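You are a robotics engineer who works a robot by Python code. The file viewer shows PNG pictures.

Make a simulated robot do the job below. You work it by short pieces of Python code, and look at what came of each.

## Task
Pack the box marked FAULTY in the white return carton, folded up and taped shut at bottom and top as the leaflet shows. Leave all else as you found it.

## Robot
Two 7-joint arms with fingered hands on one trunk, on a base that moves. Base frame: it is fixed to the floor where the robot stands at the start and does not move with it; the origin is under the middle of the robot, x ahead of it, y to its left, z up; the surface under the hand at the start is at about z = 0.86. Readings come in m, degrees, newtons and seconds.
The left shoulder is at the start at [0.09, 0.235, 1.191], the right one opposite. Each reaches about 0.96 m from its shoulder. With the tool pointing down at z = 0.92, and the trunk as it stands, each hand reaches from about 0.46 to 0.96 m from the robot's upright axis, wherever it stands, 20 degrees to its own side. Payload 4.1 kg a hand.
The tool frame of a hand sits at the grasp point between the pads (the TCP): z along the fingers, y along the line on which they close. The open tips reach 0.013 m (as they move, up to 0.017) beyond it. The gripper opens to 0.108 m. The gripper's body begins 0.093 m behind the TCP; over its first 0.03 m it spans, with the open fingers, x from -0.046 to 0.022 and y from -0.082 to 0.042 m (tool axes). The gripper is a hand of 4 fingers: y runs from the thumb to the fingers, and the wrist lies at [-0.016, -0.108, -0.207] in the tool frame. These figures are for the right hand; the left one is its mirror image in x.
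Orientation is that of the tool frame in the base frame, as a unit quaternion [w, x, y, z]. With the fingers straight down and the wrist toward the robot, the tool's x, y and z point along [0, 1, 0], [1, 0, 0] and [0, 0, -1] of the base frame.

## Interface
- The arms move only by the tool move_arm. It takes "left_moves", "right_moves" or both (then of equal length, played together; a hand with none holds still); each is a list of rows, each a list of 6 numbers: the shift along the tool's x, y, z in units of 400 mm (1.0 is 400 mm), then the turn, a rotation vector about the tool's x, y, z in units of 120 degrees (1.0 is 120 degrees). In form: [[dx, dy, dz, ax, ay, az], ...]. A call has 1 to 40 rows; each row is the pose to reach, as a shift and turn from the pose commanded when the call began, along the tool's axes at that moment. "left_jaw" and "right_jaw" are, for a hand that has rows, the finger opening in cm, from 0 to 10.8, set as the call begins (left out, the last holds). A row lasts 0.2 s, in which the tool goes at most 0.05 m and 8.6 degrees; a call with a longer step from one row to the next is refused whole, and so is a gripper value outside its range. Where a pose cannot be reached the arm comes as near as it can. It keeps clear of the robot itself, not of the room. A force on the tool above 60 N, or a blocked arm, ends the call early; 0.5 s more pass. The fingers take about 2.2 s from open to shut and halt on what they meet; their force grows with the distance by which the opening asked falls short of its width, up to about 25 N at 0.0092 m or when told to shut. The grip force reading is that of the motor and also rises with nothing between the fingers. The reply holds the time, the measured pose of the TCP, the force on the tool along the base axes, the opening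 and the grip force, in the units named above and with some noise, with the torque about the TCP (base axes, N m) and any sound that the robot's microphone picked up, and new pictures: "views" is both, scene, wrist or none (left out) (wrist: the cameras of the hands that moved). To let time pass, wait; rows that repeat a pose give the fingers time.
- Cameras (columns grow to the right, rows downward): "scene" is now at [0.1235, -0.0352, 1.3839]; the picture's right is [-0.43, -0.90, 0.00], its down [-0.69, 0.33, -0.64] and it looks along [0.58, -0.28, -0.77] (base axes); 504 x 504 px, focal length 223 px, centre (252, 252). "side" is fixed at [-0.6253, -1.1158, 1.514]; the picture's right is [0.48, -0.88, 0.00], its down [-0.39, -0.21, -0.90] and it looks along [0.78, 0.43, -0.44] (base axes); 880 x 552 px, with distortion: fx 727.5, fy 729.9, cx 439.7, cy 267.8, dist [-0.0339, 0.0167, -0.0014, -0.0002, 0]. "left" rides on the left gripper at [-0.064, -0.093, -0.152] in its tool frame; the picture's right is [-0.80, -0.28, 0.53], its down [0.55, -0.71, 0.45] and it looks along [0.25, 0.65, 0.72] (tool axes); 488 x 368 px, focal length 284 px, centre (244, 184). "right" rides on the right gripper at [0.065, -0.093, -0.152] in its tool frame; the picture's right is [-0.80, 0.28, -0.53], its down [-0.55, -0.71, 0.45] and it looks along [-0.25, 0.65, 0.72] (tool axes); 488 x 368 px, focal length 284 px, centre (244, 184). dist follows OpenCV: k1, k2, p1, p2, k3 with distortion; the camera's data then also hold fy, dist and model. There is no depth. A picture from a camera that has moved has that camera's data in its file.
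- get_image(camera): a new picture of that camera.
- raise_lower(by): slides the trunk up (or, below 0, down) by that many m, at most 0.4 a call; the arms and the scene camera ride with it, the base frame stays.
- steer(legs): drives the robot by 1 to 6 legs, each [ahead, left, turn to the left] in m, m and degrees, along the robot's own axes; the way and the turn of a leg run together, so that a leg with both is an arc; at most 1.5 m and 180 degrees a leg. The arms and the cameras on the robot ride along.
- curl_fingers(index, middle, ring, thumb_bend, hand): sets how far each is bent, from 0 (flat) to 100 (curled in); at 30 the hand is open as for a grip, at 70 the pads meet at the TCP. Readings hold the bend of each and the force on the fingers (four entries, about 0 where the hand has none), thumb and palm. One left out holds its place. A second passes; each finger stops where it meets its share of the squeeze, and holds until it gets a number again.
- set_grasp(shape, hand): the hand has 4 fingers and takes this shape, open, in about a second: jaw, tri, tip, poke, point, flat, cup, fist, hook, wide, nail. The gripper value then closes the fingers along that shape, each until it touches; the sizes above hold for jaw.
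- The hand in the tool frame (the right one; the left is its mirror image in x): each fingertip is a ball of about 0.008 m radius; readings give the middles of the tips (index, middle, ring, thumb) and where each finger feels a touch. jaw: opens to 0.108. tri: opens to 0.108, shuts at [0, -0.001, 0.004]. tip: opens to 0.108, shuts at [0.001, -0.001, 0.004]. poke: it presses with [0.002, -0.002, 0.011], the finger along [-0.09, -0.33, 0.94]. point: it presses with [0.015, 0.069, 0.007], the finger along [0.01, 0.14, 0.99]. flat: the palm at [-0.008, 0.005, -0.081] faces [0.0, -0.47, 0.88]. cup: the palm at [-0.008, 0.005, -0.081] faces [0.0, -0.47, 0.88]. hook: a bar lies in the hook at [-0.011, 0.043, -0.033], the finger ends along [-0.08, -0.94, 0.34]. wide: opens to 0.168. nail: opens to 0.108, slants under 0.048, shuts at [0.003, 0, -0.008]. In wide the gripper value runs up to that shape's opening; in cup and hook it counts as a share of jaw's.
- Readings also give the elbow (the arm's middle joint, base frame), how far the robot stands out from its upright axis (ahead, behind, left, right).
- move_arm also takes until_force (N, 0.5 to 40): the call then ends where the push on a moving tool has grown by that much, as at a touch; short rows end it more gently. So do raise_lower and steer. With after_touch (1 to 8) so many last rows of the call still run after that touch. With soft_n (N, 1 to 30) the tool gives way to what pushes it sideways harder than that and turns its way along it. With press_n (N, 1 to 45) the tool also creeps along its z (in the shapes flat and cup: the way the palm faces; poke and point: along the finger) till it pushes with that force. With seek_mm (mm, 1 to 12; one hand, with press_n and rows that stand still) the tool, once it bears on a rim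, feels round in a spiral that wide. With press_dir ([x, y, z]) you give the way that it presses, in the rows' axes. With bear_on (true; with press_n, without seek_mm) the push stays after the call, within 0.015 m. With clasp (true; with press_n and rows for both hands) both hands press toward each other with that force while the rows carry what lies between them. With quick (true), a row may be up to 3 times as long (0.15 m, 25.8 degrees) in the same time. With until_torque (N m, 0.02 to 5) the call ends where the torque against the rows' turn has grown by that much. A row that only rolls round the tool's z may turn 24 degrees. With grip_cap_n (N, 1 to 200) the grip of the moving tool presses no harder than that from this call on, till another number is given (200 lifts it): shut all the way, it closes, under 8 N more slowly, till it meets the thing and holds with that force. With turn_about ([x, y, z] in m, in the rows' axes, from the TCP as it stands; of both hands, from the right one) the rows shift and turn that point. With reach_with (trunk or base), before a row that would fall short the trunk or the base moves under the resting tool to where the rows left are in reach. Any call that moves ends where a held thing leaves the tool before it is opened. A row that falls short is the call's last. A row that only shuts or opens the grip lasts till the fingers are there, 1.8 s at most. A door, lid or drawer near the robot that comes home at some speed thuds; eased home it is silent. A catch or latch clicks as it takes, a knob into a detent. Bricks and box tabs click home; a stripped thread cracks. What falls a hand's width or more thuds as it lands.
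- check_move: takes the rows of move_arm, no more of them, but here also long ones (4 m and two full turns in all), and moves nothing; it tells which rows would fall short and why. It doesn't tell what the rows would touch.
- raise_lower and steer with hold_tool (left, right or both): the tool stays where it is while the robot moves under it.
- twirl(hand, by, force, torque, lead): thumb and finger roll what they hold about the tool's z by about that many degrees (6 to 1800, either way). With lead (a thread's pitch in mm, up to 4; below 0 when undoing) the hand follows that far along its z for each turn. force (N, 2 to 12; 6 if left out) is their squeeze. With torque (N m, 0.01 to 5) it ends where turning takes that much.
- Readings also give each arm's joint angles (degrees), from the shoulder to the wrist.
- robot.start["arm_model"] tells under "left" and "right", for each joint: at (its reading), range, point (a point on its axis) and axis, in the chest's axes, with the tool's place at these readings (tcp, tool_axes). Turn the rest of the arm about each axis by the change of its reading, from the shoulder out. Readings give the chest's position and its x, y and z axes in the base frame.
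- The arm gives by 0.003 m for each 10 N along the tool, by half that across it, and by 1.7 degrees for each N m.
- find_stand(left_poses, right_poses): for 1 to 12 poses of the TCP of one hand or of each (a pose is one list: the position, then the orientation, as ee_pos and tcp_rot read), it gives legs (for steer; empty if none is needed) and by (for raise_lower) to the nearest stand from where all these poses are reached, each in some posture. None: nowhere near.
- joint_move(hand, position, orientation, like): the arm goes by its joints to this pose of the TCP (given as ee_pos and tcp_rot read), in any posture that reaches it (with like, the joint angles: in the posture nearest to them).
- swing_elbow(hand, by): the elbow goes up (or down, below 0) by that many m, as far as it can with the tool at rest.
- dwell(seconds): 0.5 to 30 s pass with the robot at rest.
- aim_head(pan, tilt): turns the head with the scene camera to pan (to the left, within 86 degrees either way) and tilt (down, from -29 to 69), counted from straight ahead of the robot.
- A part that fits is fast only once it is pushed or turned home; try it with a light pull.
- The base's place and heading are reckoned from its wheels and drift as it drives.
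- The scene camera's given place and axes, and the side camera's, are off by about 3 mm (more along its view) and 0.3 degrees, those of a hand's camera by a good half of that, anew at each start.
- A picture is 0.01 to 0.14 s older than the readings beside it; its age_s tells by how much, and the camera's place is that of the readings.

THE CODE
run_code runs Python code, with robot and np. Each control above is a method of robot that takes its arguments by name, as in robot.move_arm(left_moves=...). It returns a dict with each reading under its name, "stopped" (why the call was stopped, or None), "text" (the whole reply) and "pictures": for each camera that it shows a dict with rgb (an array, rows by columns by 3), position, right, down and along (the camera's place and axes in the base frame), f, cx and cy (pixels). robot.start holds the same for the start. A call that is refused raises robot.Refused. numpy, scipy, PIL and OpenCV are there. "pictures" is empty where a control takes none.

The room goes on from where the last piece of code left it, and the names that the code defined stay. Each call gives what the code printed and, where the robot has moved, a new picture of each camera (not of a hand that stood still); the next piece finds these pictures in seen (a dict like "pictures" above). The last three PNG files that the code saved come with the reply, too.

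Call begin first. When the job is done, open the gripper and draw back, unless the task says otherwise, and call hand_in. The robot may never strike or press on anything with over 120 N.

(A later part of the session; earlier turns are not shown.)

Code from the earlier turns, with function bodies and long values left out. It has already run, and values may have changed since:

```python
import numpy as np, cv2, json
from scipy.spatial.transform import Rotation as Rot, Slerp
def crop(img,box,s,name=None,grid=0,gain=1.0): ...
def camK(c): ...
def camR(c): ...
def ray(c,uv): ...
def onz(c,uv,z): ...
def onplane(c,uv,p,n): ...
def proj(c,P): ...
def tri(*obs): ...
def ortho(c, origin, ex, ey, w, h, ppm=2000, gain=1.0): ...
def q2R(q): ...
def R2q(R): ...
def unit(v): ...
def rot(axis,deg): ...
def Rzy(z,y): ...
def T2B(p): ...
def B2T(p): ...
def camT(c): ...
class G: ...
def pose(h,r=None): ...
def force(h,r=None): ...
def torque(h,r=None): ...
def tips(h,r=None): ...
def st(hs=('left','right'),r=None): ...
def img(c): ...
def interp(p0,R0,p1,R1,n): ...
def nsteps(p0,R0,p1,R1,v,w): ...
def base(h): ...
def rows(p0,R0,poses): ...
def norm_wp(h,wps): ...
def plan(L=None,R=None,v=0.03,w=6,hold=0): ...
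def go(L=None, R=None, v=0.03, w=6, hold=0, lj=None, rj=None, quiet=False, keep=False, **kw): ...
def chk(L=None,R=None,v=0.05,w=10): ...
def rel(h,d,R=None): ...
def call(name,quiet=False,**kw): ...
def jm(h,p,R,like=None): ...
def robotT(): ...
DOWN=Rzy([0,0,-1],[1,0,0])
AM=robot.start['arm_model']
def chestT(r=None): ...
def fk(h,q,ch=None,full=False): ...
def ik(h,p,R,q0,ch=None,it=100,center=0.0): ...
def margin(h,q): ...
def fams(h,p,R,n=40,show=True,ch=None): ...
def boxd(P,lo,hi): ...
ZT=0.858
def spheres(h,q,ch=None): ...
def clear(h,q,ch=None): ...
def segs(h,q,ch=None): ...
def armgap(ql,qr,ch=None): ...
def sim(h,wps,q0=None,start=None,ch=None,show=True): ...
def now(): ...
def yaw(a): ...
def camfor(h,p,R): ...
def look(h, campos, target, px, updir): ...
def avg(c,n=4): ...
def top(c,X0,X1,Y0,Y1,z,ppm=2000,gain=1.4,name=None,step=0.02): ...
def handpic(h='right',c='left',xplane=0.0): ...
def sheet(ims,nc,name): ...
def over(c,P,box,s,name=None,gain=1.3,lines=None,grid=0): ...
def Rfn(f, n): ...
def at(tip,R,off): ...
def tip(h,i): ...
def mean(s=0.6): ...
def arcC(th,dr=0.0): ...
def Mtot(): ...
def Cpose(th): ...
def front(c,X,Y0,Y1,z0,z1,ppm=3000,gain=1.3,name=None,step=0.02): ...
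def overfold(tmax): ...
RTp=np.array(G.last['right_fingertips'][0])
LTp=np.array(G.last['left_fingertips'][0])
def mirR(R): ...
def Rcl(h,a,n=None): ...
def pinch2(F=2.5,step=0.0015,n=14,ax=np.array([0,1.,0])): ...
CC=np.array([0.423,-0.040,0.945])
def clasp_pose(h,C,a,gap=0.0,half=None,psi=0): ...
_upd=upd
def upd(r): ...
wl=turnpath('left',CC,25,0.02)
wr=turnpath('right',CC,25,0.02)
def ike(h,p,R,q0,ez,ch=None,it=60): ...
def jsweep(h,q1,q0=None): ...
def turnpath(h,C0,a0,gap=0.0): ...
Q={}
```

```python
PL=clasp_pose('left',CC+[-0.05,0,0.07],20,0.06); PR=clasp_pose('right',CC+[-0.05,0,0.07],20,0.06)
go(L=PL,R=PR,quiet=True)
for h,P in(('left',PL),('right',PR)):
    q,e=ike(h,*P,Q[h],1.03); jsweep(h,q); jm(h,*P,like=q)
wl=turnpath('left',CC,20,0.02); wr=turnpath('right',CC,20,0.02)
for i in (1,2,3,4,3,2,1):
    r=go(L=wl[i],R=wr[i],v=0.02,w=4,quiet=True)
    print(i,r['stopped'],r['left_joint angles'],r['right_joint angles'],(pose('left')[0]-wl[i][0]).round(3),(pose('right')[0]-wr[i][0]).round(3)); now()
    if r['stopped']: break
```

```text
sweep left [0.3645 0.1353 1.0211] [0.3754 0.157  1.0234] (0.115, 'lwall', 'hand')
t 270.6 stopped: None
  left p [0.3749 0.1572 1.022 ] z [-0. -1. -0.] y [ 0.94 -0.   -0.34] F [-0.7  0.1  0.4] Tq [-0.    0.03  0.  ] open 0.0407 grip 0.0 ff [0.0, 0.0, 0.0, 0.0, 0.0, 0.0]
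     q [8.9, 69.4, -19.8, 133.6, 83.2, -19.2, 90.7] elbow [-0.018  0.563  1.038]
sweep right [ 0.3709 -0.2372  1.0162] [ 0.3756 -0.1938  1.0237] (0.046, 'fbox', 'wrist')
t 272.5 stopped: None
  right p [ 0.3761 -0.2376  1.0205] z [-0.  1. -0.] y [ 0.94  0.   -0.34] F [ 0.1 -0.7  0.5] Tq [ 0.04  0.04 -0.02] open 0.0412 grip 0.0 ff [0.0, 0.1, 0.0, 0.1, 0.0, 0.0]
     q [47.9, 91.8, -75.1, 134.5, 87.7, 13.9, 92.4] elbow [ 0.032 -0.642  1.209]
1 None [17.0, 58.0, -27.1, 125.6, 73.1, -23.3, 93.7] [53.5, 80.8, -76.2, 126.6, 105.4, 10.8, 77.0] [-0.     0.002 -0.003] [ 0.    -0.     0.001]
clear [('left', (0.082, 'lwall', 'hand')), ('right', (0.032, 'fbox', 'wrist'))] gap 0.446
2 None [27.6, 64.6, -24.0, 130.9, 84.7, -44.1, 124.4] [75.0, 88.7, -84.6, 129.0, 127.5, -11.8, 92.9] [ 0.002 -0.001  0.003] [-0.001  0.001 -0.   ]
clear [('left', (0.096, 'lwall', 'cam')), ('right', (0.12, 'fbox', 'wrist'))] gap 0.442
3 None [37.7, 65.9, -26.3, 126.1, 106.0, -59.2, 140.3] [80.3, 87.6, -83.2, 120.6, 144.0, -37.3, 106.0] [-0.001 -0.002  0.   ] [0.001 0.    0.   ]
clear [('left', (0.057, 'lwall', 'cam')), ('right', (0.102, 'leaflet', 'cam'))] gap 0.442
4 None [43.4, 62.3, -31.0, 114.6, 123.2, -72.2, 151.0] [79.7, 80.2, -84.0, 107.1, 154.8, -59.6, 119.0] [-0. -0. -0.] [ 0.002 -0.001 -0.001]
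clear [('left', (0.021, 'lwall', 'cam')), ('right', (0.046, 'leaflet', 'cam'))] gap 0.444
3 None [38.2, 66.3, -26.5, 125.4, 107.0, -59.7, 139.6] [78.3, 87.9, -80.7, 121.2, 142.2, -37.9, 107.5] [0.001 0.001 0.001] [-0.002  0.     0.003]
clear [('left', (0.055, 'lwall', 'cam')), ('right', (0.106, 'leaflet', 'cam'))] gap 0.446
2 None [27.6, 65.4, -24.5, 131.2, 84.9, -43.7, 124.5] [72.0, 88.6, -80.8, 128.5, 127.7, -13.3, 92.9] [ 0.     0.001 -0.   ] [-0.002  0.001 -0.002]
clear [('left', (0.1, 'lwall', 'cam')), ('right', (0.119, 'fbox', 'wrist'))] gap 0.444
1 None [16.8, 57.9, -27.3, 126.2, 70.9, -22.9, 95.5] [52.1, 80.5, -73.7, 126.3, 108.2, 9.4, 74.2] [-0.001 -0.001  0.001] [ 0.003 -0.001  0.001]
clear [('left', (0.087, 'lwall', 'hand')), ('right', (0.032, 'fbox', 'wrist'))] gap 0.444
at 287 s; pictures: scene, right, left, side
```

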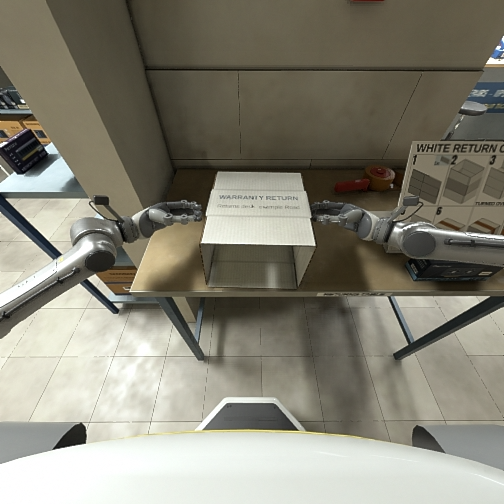

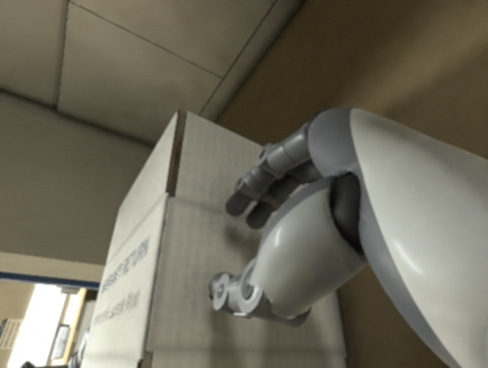

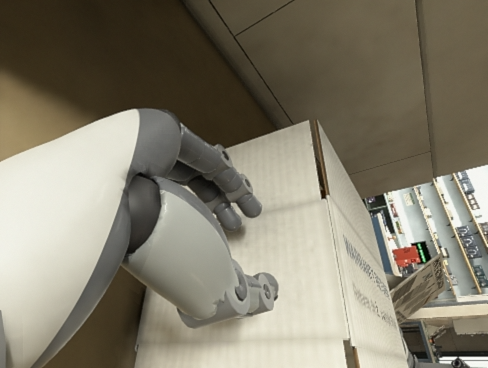

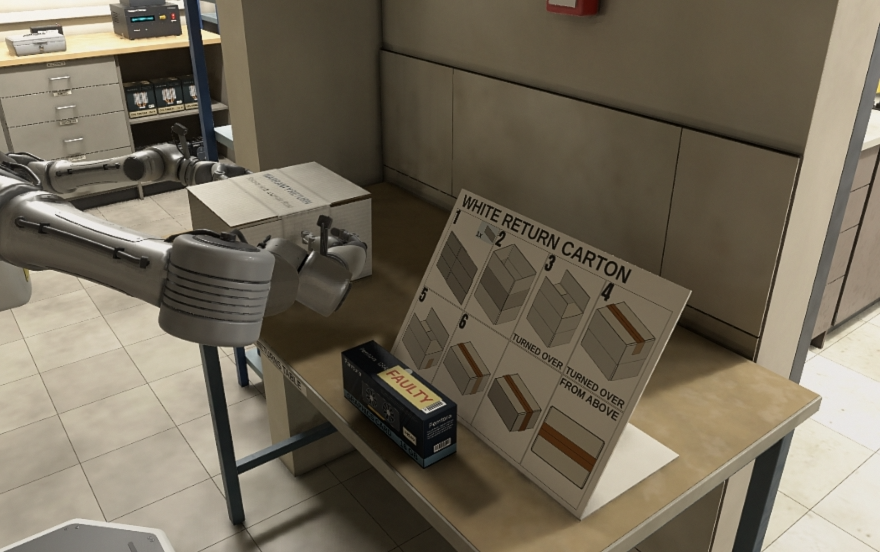

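```python
c=avg('scene',3); sheet([front(c,0.287,-0.22,0.14,0.84,1.06,2200),top(c,0.26,0.60,-0.22,0.14,1.033,2200,1.2)],2,'a.png')
go(L=clasp_pose('left',CC,20,0.008),R=clasp_pose('right',CC,20,0.008),v=0.012,keep=True); now()
pinch2(F=4.0)
print(G.last.get('left_touch'),G.last.get('right_touch'))
```

```text
t 288.6 stopped: None
  left p [0.4252 0.1034 0.95  ] z [-0. -1.  0.] y [ 0.94 -0.   -0.35] F [-0.3  0.3  0.4] Tq [-0.    0.01  0.02] open 0.0407 grip 0.0 ff [0.0, 0.0, 0.1, 0.0, 0.1, 0.1]
     q [16.5, 55.1, -31.0, 123.0, 71.7, -20.9, 90.7] elbow [0.033 0.507 0.962]
  right p [ 0.4246 -0.1851  0.9496] z [0. 1. 0.] y [ 0.94 -0.   -0.34] F [-0.8  0.5  0.1] Tq [-0.03  0.02 -0.01] open 0.0412 grip 0.1 ff [0.0, 0.0, 0.1, 0.0, 0.0, 0.0]
     q [49.9, 76.2, -75.9, 124.0, 107.9, 12.2, 70.1] elbow [ 0.104 -0.606  1.139]
  | left joints allow a turn about the tool's z of: [10.0, -160.0]
  | right joints allow a turn about the tool's z of: [160.0, -360.0]
  err left [-0.0002 -0.0016 -0.0016] 0.4
  err right [-0.0008 -0.0001 -0.002 ] 0.3
clear [('left', (0.047, 'table', 'hand')), ('right', (0.016, 'fbox', 'wrist'))] gap 0.418
9 [0.1, 2.9, 0.1, 0.1, 4.6, 0.0] [6.9, 0.0, 0.1, 0.0, 0.6, 0.0] [0.4538 0.0909 0.9492] [ 0.4542 -0.1735  0.9474]
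[None, [0.015, 0.026, 0.0118], None, [-0.0021, -0.0324, 0.0125]] [[0.0133, 0.0288, 0.0131], None, None, [0.002, -0.0322, 0.0133]]
at 295 s; pictures: scene, right, left, side, a.png
```

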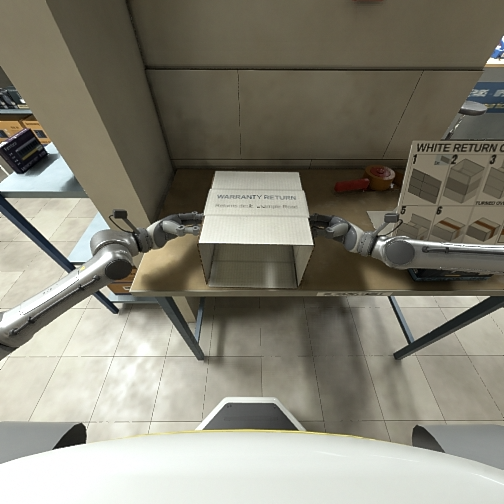

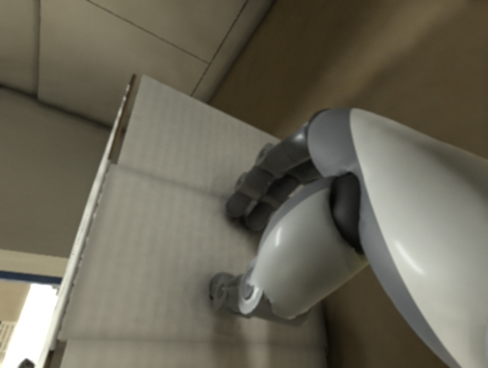

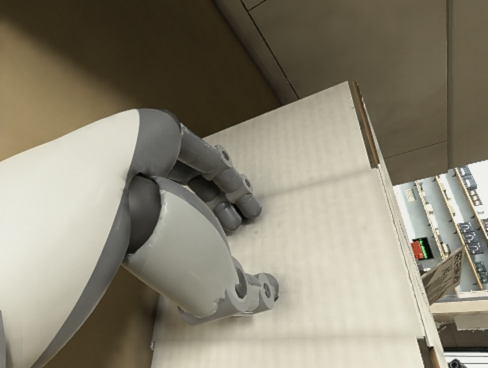

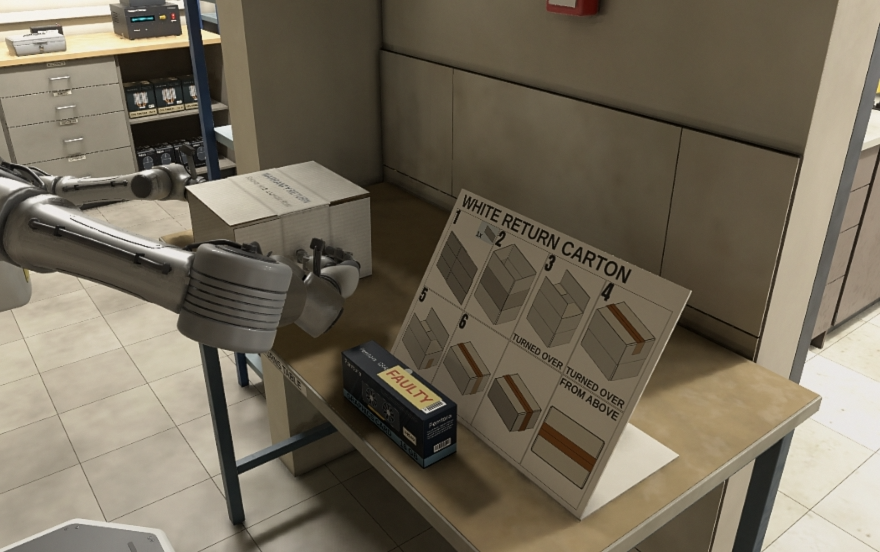

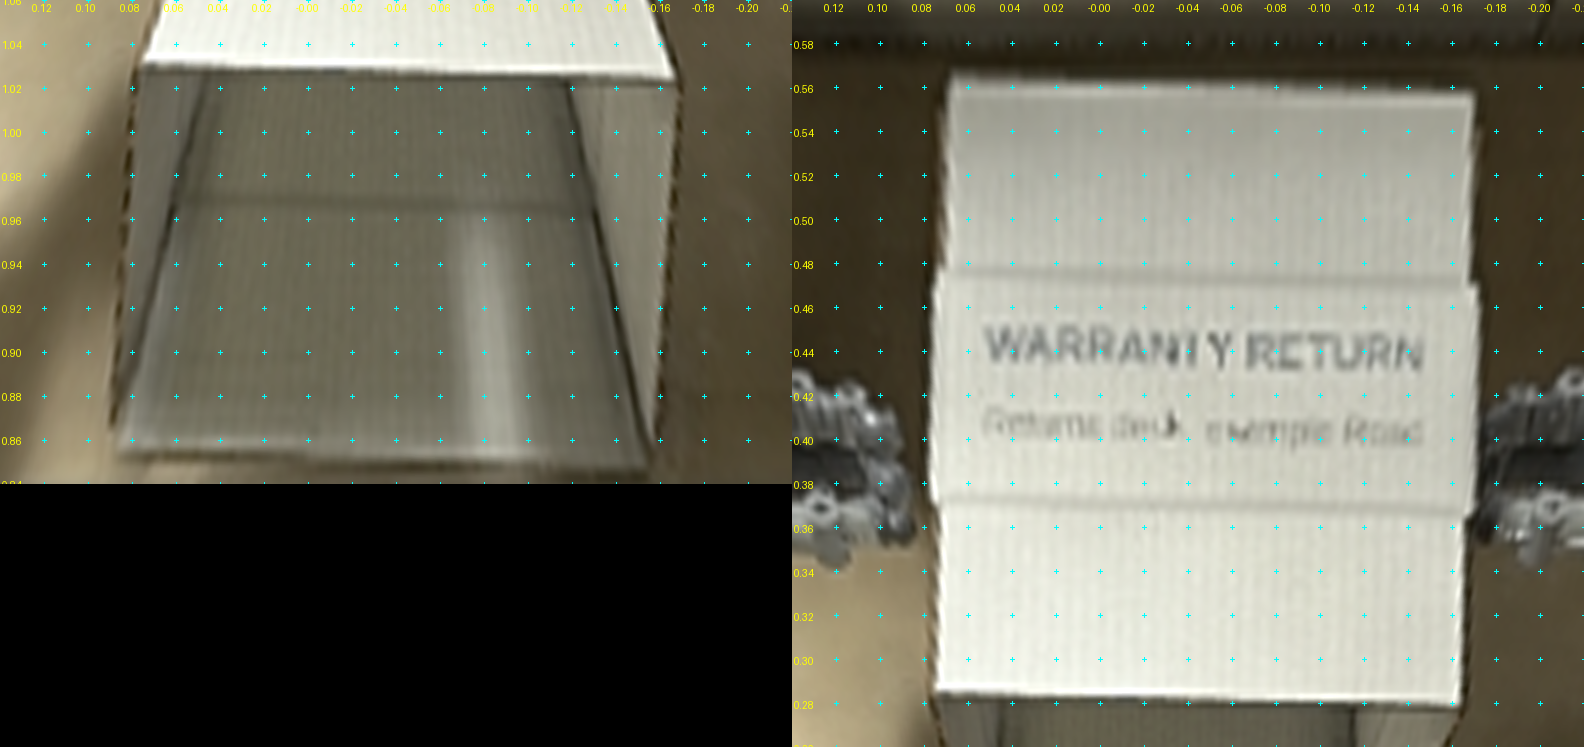

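```python
gap=(G.cmd['left'][0][1]-clasp_pose('left',CC,20,0)[0][1]); print(gap)
wl=turnpath('left',CC,20,gap); wr=turnpath('right',CC,20,gap)
ims=[]
for i in (1,2,3,4):
    r=go(L=wl[i],R=wr[i],v=0.01,w=3,quiet=True,keep=True)
    print(i,r['stopped'],force('left').round(1),force('right').round(1),r['left_finger forces'],r['right_finger forces'])
    ims.append(crop(img('side'),(150,60,450,340),2))
    if r['stopped'] or sum(r['left_finger forces'])<2: break
now(); sheet(ims,2,'a.png')
```

```text
-0.0025000000000000022
1 None [-1.1  8.4 -0.4] [ 0.8 -9.3 -0.8] [0.9, 1.6, 0.1, 0.1, 6.3, 0.1] [1.2, 1.7, 0.0, 0.0, 5.6, 0.0]
2 None [-2.3  8.4  0.6] [ 1.6 -7.9 -1. ] [0.0, 1.6, 0.0, 0.0, 6.7, 0.0] [5.9, 0.0, 0.0, 0.0, 2.3, 0.1]
3 None [-0.4  6.3 -0.8] [-0.6 -7.6  0.6] [1.7, 1.4, 0.1, 0.1, 3.2, 0.1] [0.8, 1.6, 0.0, 0.0, 4.1, 0.0]
4 None [-0.3  7.1 -0.6] [-0.3 -6.3  1.1] [3.6, 0.1, 0.0, 0.0, 3.0, 0.0] [0.0, 0.5, 0.0, 0.0, 6.1, 0.1]
clear [('left', (0.035, 'lwall', 'cam')), ('right', (0.063, 'leaflet', 'wrist'))] gap 0.403
at 304 s; pictures: scene, right, left, side, a.png
```

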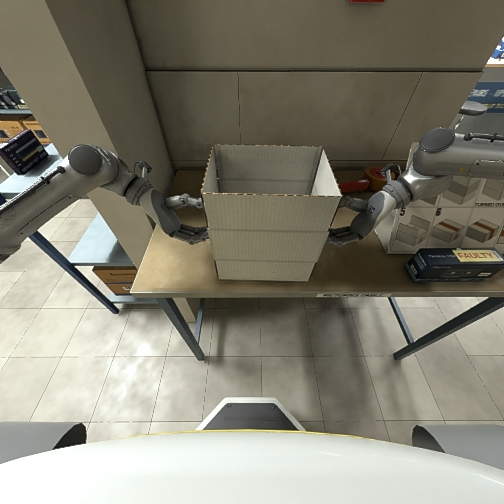

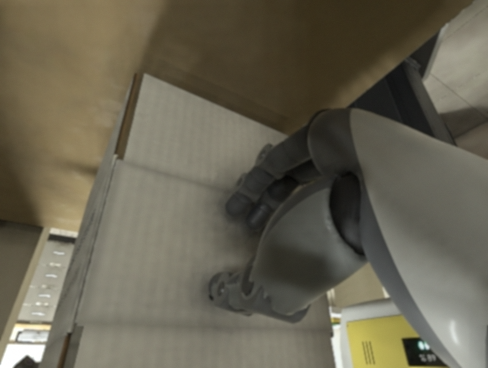

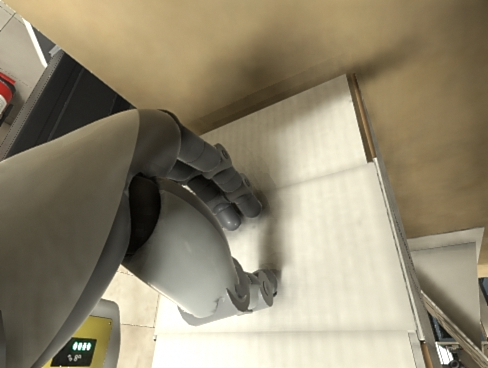

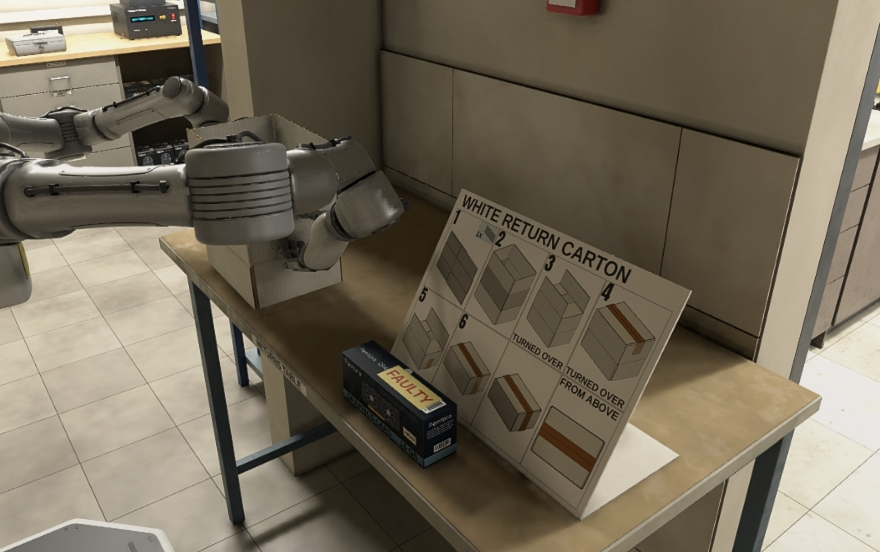

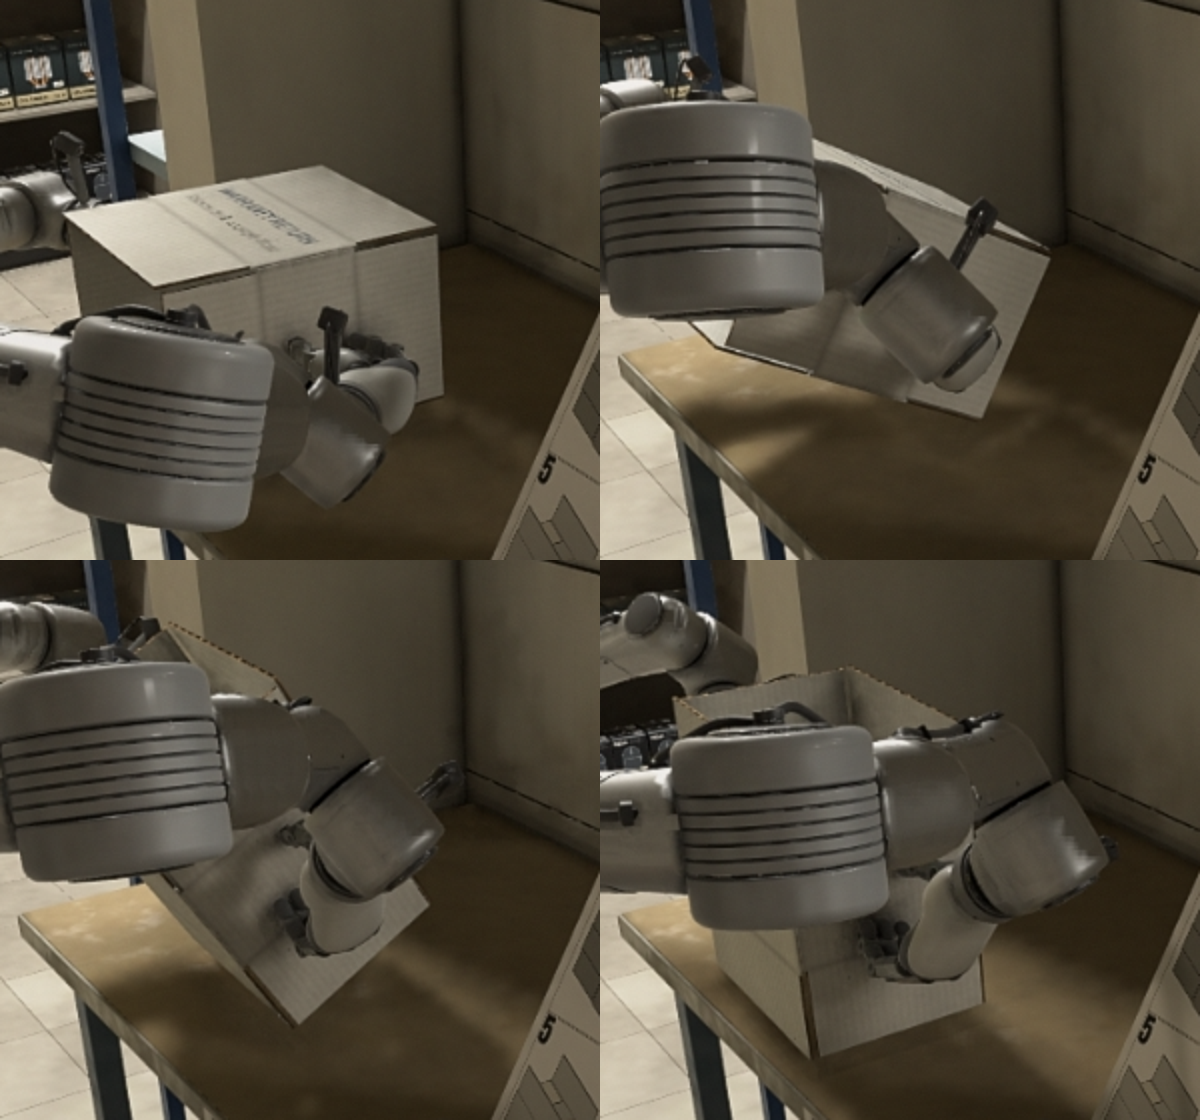

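```python
C1=CC+[-0.04,-0.025,0]
def both(C,a,gap,**kw): return go(L=clasp_pose('left',C,a,gap),R=clasp_pose('right',C,a,gap),keep=True,quiet=True,**kw)
for z in (1.004,1.001,0.999,0.9975,0.996,0.9945,0.993):
    C1[2]=z; both(C1,110,gap,v=0.005,hold=4); f=force('left')[2]+force('right')[2]; print(z,force('left').round(1),force('right').round(1))
    if f>0.8: break
both(C1,110,0.02,v=0.004,hold=2); now()
c=avg('scene',3); top(c,0.24,0.54,-0.24,0.12,1.134,3000,1.2,'a.png')
```

```text
1.004 [-0.2  7.5 -1.1] [ 0.3 -7.5  0.2]
1.001 [ 0.3  6.2 -0.6] [ 1.1 -5.5  1.3]
0.999 [0.5 8.8 0.5] [ 0.3 -8.4  0.1]
0.9975 [1.6 7.3 0.9] [ 0.1 -6.2  0.1]
clear [('left', (0.02, 'lwall', 'cam')), ('right', (0.041, 'leaflet', 'cam'))] gap 0.443
at 312 s; pictures: scene, right, left, side, a.png
```

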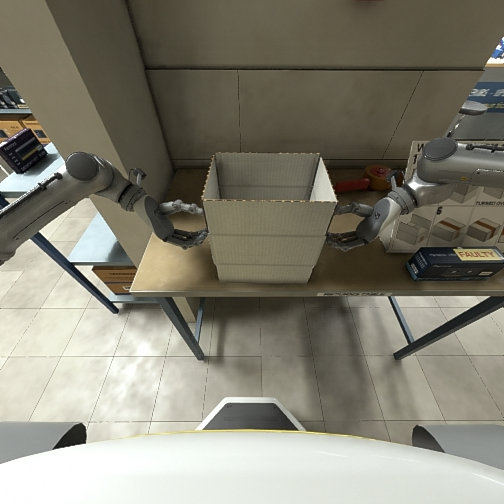

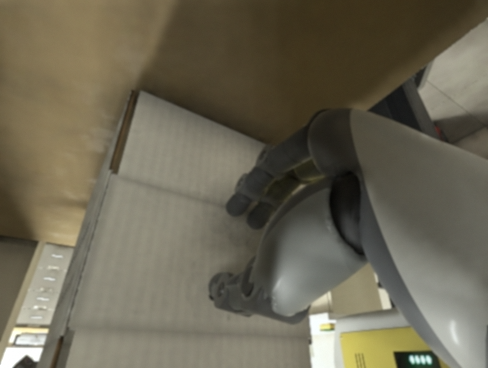

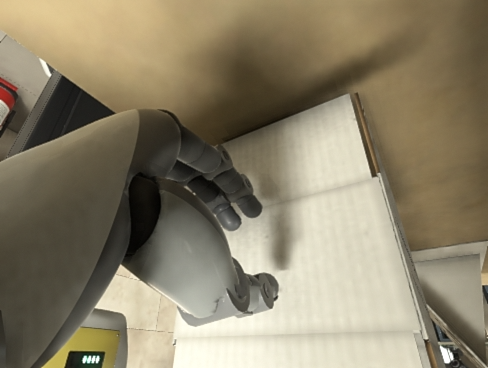

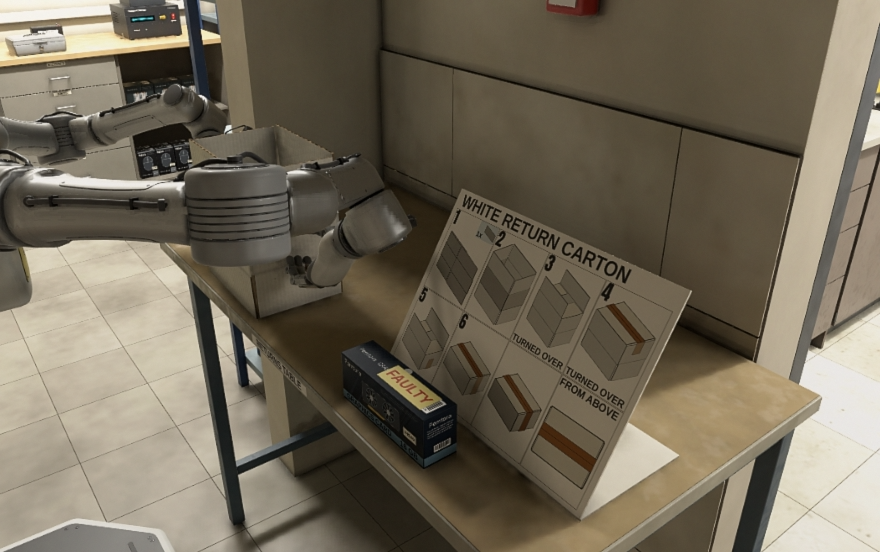

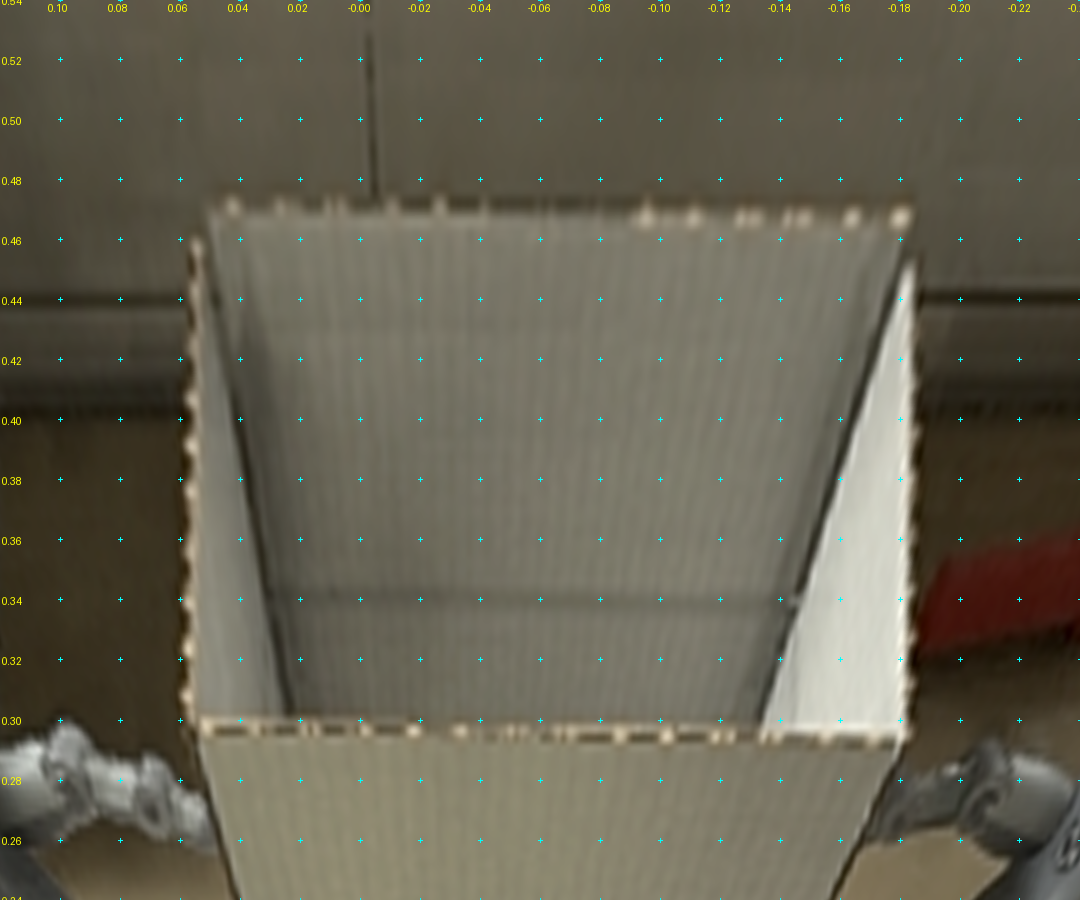

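```python
G.cmd={'left':None,'right':None}
Cw=np.array([0.37,-0.064,1.05])
wl=[clasp_pose('left',Cw+[0,0,-0.03],80,0.03),clasp_pose('left',Cw,40,0.04)]; wr=[clasp_pose('right',Cw+[0,0,-0.03],80,0.03),clasp_pose('right',Cw,40,0.04)]
sim('left',wl); sim('right',wr)
go(L=wl,R=wr,v=0.02,w=4); now()
call('raise_lower',by=0.13,quiet=True)
call('set_grasp',shape='point',hand='left',quiet=True); call('set_grasp',shape='point',hand='right',quiet=True); mean(1)
RLf=yaw(-65)@DOWN; RRf=mirR(RLf)
wl=[at([0.385,0.095,1.17],RLf,LTp),at([0.385,0.08,1.105],RLf,LTp),at([0.385,0.0,1.025],RLf,LTp)]
wr=[at([0.385,-0.225,1.17],RRf,RTp),at([0.385,-0.21,1.105],RRf,RTp),at([0.385,-0.13,1.025],RRf,RTp)]
ql=sim('left',wl); qr=sim('right',wr); print(armgap(ql[-1],qr[-1])); st()
```

```text
left q [ 33.  67. -27. 128. 104. -57. 138.] margin 16 err 0.0 clear (0.028, 'lwall', 'cam') elb [0.09 0.54 1.07]
left q [ 20.  67. -21. 138.  76. -38. 123.] margin 6 err 0.0 clear (0.084, 'lwall', 'cam') elb [0.03 0.55 1.04]
right q [ 65.  89. -70. 122. 139. -39. 107.] margin 15 err 0.0 clear (0.046, 'leaflet', 'cam') elb [ 0.08 -0.62  1.24]
right q [ 47.  95. -55. 132. 131. -13.  79.] margin 12 err 0.0 clear (0.109, 'fbox', 'wrist') elb [ 0.02 -0.64  1.23]
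t 315.7 stopped: None
  left p [0.3754 0.1109 1.0558] z [ 0. -1.  0.] y [ 0.77 -0.   -0.64] F [ 0.  -0.8 -0.2] Tq [ 0.01 -0.02 -0.01] open 0.0384 grip 0.0 ff [0.1, 0.1, 0.1, 0.0, 0.1, 0.0]
     q [18.3, 64.2, -17.9, 138.0, 76.5, -40.6, 121.5] elbow [0.031 0.539 1.02 ]
  right p [ 0.3734 -0.2406  1.0554] z [ 0.  1. -0.] y [ 0.76 -0.   -0.64] F [ 0.3  0.3 -0.5] Tq [ 0.   -0.03 -0.03] open 0.0391 grip 0.0 ff [0.0, 0.0, 0.0, 0.1, 0.0, 0.0]
     q [57.0, 96.2, -65.9, 132.8, 136.8, -10.9, 74.7] elbow [ 0.026 -0.634  1.25 ]
  | left joints allow a turn about the tool's z of: [360.0, -120.0]
  | right joints allow a turn about the tool's z of: [120.0, -250.0]
  err left [ 0.0009 -0.0021  0.0004] 0.3
  err right [-0.0011  0.0004  0.    ] 0.3
clear [('left', (0.135, 'lwall', 'hand')), ('right', (0.114, 'fbox', 'wrist'))] gap 0.482
left q [ 49.  67. -29. 131.  92. -74.   4.] margin 8 err 0.0 clear (0.084, 'lwall', 'wrist') elb [0.14 0.52 1.25]
left q [ 44.  64. -35. 132.  82. -69.   5.] margin 12 err 0.0 clear (0.112, 'lwall', 'wrist') elb [0.14 0.51 1.22]
left q [ 43.  51. -47. 130.  63. -68.  11.] margin 12 err 0.0 clear (0.119, 'lwall', 'wrist') elb [0.17 0.46 1.15]
right q [ 48.  82. -32. 128. 103. -64.  -8.] margin 15 err 0.0 clear (0.16, 'leaflet', 'hand') elb [ 0.08 -0.62  1.32]
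right q [ 43.  78. -37. 130.  93. -59.  -6.] margin 14 err 0.0 clear (0.21, 'leaflet', 'hand') elb [ 0.09 -0.62  1.28]
right q [ 42.  64. -48. 131.  71. -59.   5.] margin 13 err 0.0 clear (0.205, 'leaflet', 'wrist') elb [ 0.13 -0.58  1.21]
0.206
t 322.0 stopped: None
  left p [0.3744 0.1126 1.1858] z [ 0. -1.  0.] y [ 0.77 -0.   -0.64] F [-0.4  0.  -0.1] Tq [-0.01  0.02  0.02] open 0.0002 grip 0.1 ff [0.1, 0.0, 0.0, 0.0, 0.1, 0.1]
     q [17.9, 63.5, -17.3, 137.9, 76.5, -41.2, 121.1] elbow [0.031 0.536 1.146]
  right p [ 0.3749 -0.2402  1.1859] z [ 0.  1. -0.] y [ 0.76 -0.01 -0.65] F [ 0.3 -0.6 -0.3] Tq [-0.01 -0.03 -0.04] open 0.1037 grip 0.0 ff [0.1, 0.1, 0.0, 0.0, 0.0, 0.0]
     q [57.9, 96.1, -66.9, 132.5, 138.3, -10.9, 73.3] elbow [ 0.028 -0.635  1.381]
at 322 s; pictures: scene, right, left, side
```

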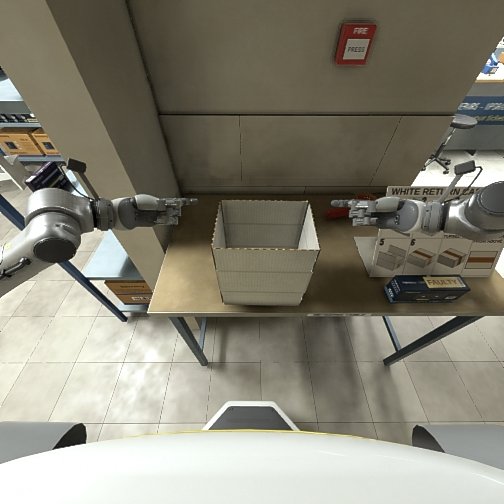

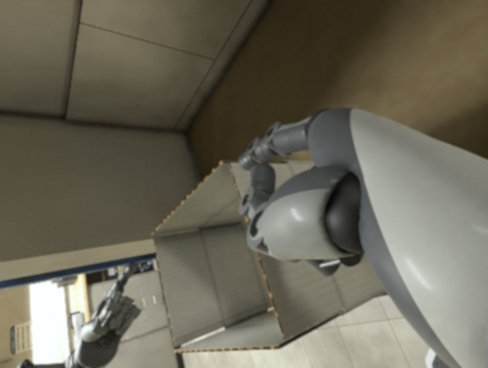

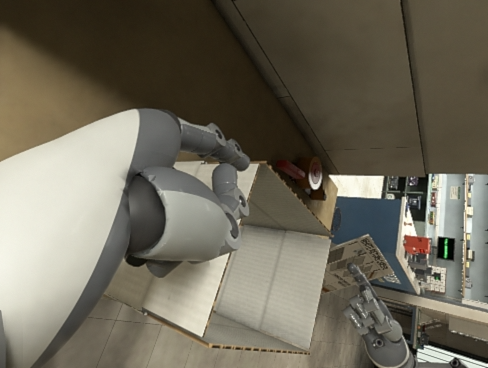

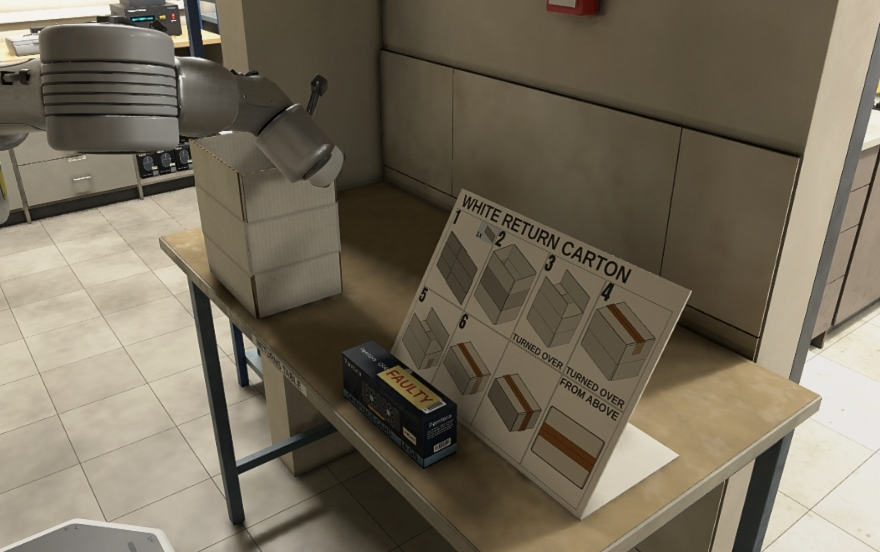

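```python
CL,CW,CH,CF=0.247,0.174,0.104,0.086
def boxlines(C,psi,z0,z1,L=None,W=None):
    L=L or CL; W=W or CW
    R=yaw(psi); c=[np.array([C[0],C[1],0])+R@np.array([sx*W/2,sy*L/2,0]) for sx,sy in((1,1),(1,-1),(-1,-1),(-1,1))]
    out=[]
    for i in range(4):
        a,b=c[i],c[(i+1)%4]
        out+=[(a+[0,0,z0],b+[0,0,z0]),(a+[0,0,z1],b+[0,0,z1]),(a+[0,0,z0],a+[0,0,z1])]
    return out
C2=(0.383,-0.064)
ln=boxlines(C2,-0.8,ZT+CF,ZT+CF+CH)+boxlines(C2,-0.8,ZT,ZT+2*CF+CH)
over(img('side'),None,(170,110,370,330),5,'a.png',lines=ln); over(img('scene'),None,(190,180,340,320),7,'b.png',lines=ln); over(img('left'),None,(180,130,400,368),4.5,'c.png',lines=ln)
```

```text
at 322 s; pictures: a.png, b.png, c.png
```

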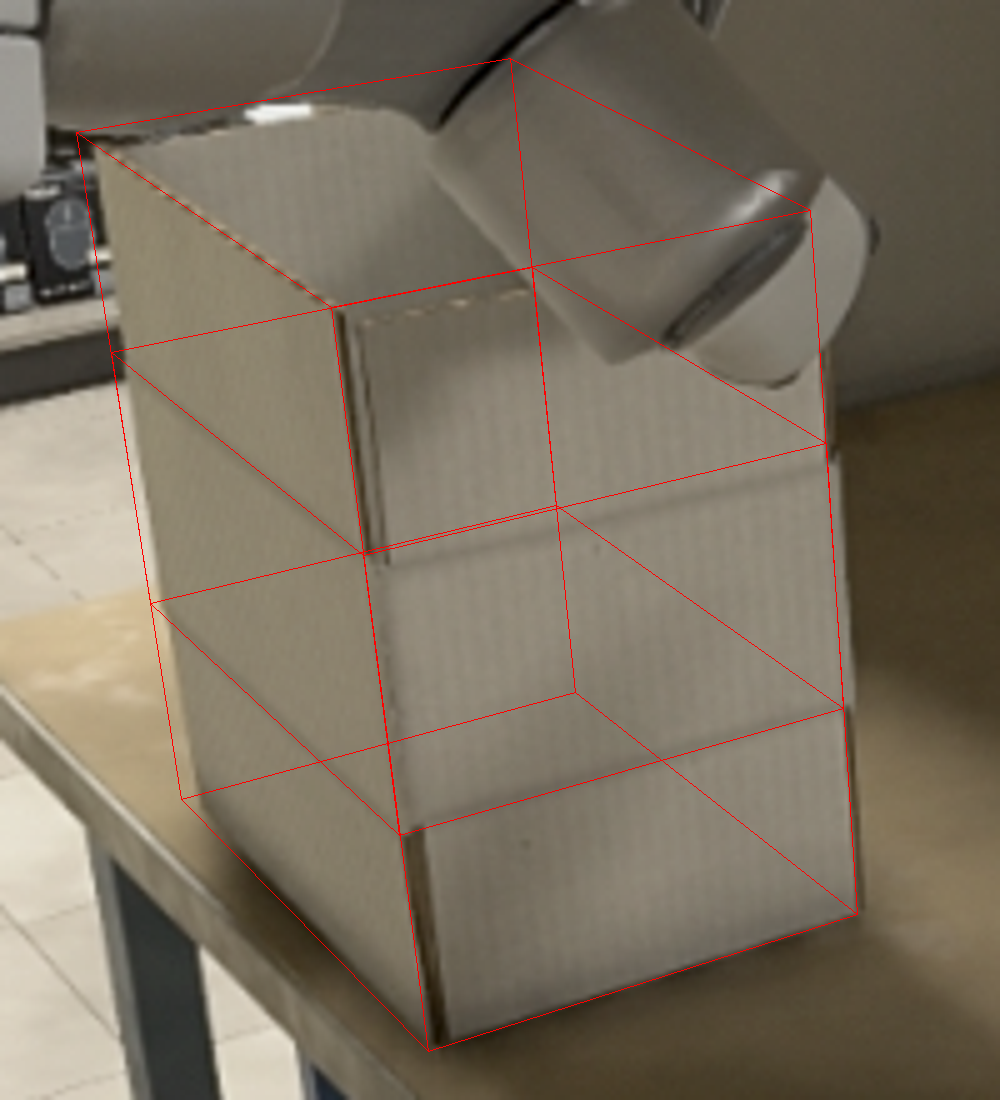

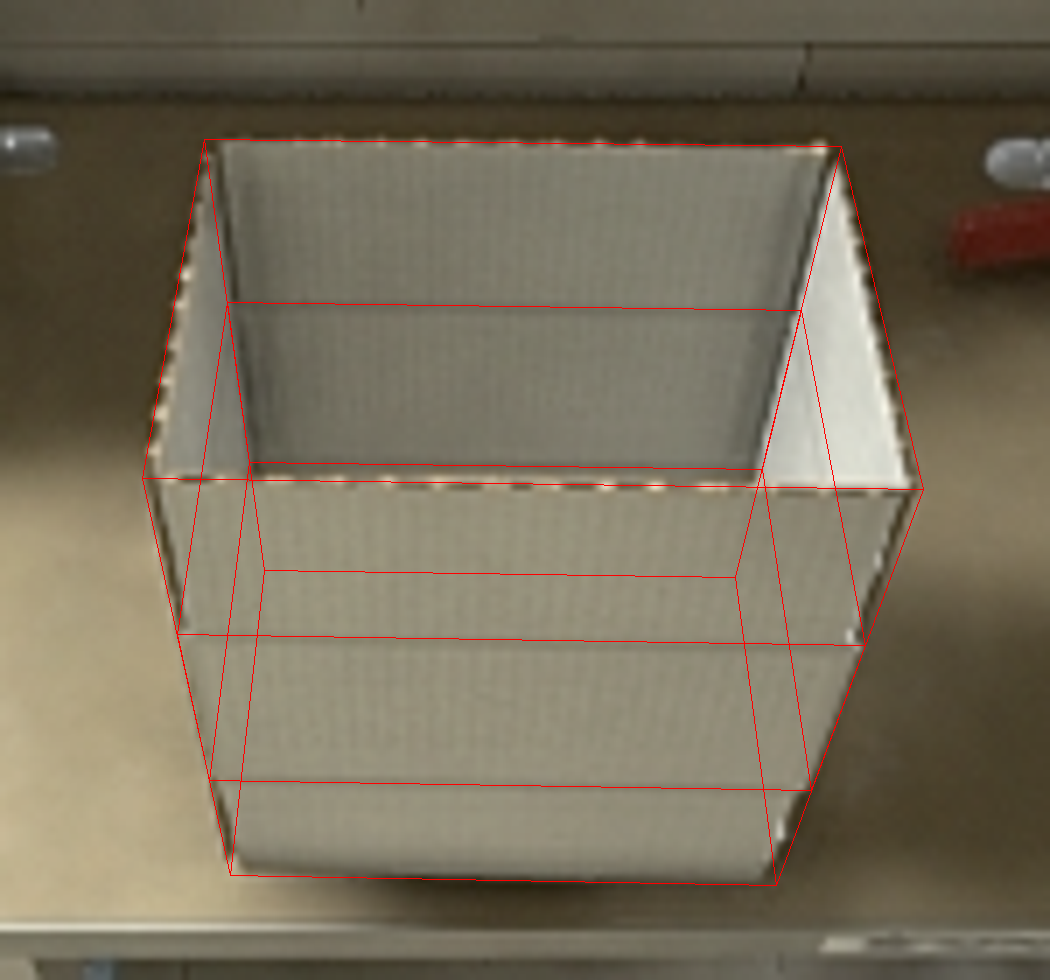

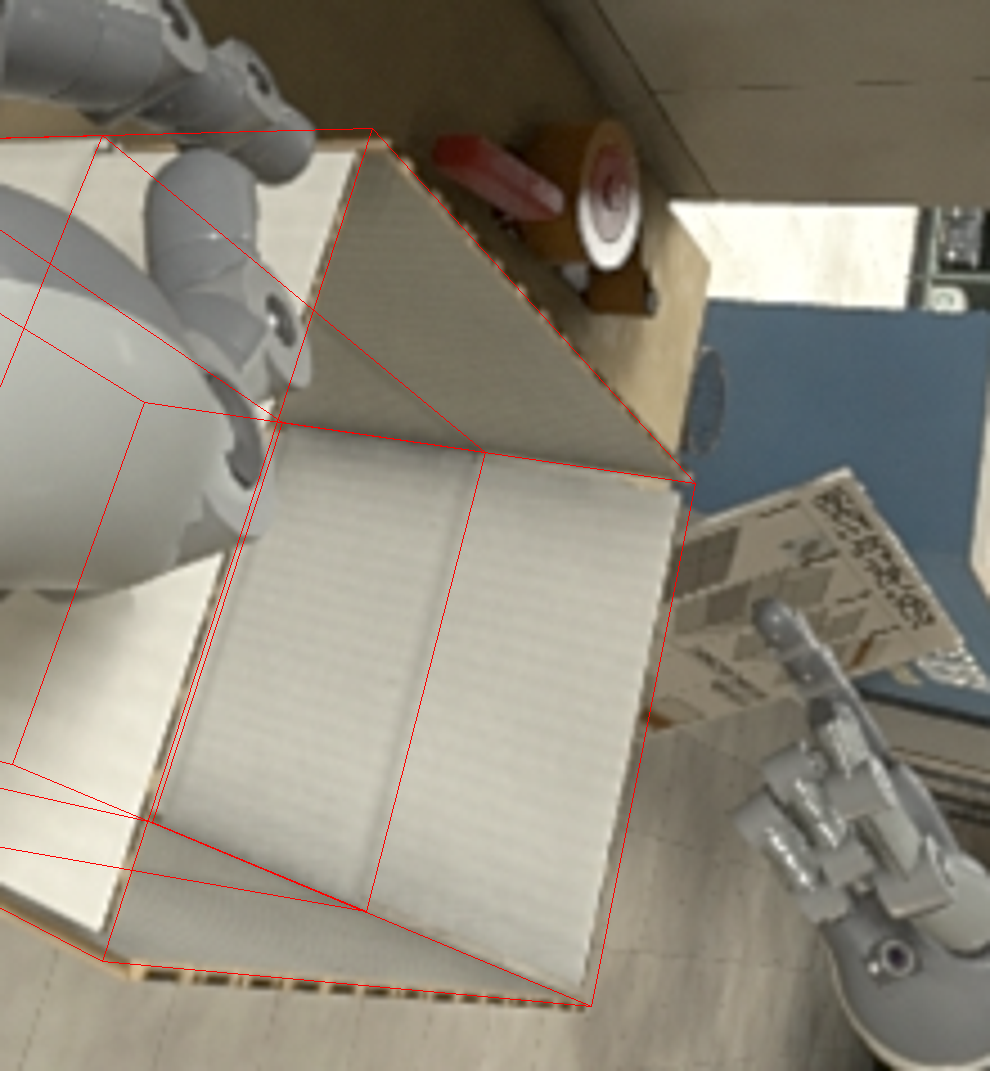

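```python
def flap_tip(h,C,psi,half,zh,beta,r=0.062,off=0.0095,dx=0.0):
    s=1 if h=='left' else -1; b=np.radians(beta)
    loc=np.array([dx,s*(half-r*np.sin(b)+off*np.cos(b)),zh+r*np.cos(b)+off*np.sin(b)])
    return np.array([C[0],C[1],0])+yaw(psi)@loc
def fpose(h,beta,C=None,psi=-0.8,half=0.122,zh=1.044,**k):
    return at(flap_tip(h,C or C2,psi,half,zh,beta,**k),RLf if h=='left' else RRf,LTp if h=='left' else RTp)
go(L=[wl[0],fpose('left',-12)],R=[wr[0],fpose('right',-12)],v=0.02,w=5,keep=True); now()
ims=[]; b0=-12
for b in (10,35,60,90,112):
    bs=np.linspace(b0,b,5)[1:]; b0=b
    r=go(L=[fpose('left',x) for x in bs],R=[fpose('right',x) for x in bs],v=0.008,keep=True,quiet=True,hold=1)
    print(b,r['stopped'],r['left_finger forces'],r['right_finger forces'],force('left').round(1),force('right').round(1))
    ims.append(crop(img('scene'),(190,170,340,320),3.3))
    if r['stopped'] or max(r['left_finger forces']+r['right_finger forces'])>4: break
sheet(ims,3,'a.png')
```

```text
t 328.5 stopped: None
  left p [0.3705 0.1461 1.1005] z [-0.  0. -1.] y [ 0.43 -0.9  -0.01] F [-0.8 -0.4 -0.8] Tq [-0.02  0.02  0.01] open 0.0002 grip 0.1 ff [0.0, 0.1, 0.0, 0.0, 0.1, 0.0]
     q [41.8, 62.1, -31.9, 132.5, 80.5, -71.9, 4.5] elbow [0.137 0.511 1.203]
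  right p [ 0.3661 -0.2775  1.1019] z [ 0.  0. -1.] y [0.42 0.91 0.  ] F [-0.2 -0.4 -0.1] Tq [ 0.01 -0.03  0.01] open 0.1037 grip 0.1 ff [0.0, 0.1, 0.0, 0.1, 0.1, 0.0]
     q [53.6, 84.0, -52.4, 132.0, 93.7, -49.4, -5.4] elbow [ 0.084 -0.622  1.334]
  | left joints allow a turn about the tool's z of: [200.0, -140.0]
  | right joints allow a turn about the tool's z of: [50.0, -190.0]
  err left [-0.0002 -0.001  -0.0018] 0.4
  err right [ 0.     -0.0007 -0.0009] 0.2
clear [('left', (0.115, 'lwall', 'wrist')), ('right', (0.217, 'leaflet', 'hand'))] gap 0.363
10 None [2.1, 0.0, 0.0, 0.0, 0.0, 0.0] [2.4, 0.0, 0.0, 0.0, 0.0, 0.0] [0.  2.4 0. ] [ 0.1 -2.8 -0.8]
35 None [4.4, 0.0, 0.1, 0.1, 0.0, 0.1] [4.5, 0.0, 0.0, 0.0, 0.1, 0.0] [-0.1  3.9  0.7] [ 0.5 -4.5  1. ]
at 331 s; pictures: scene, right, left, side, a.png
```

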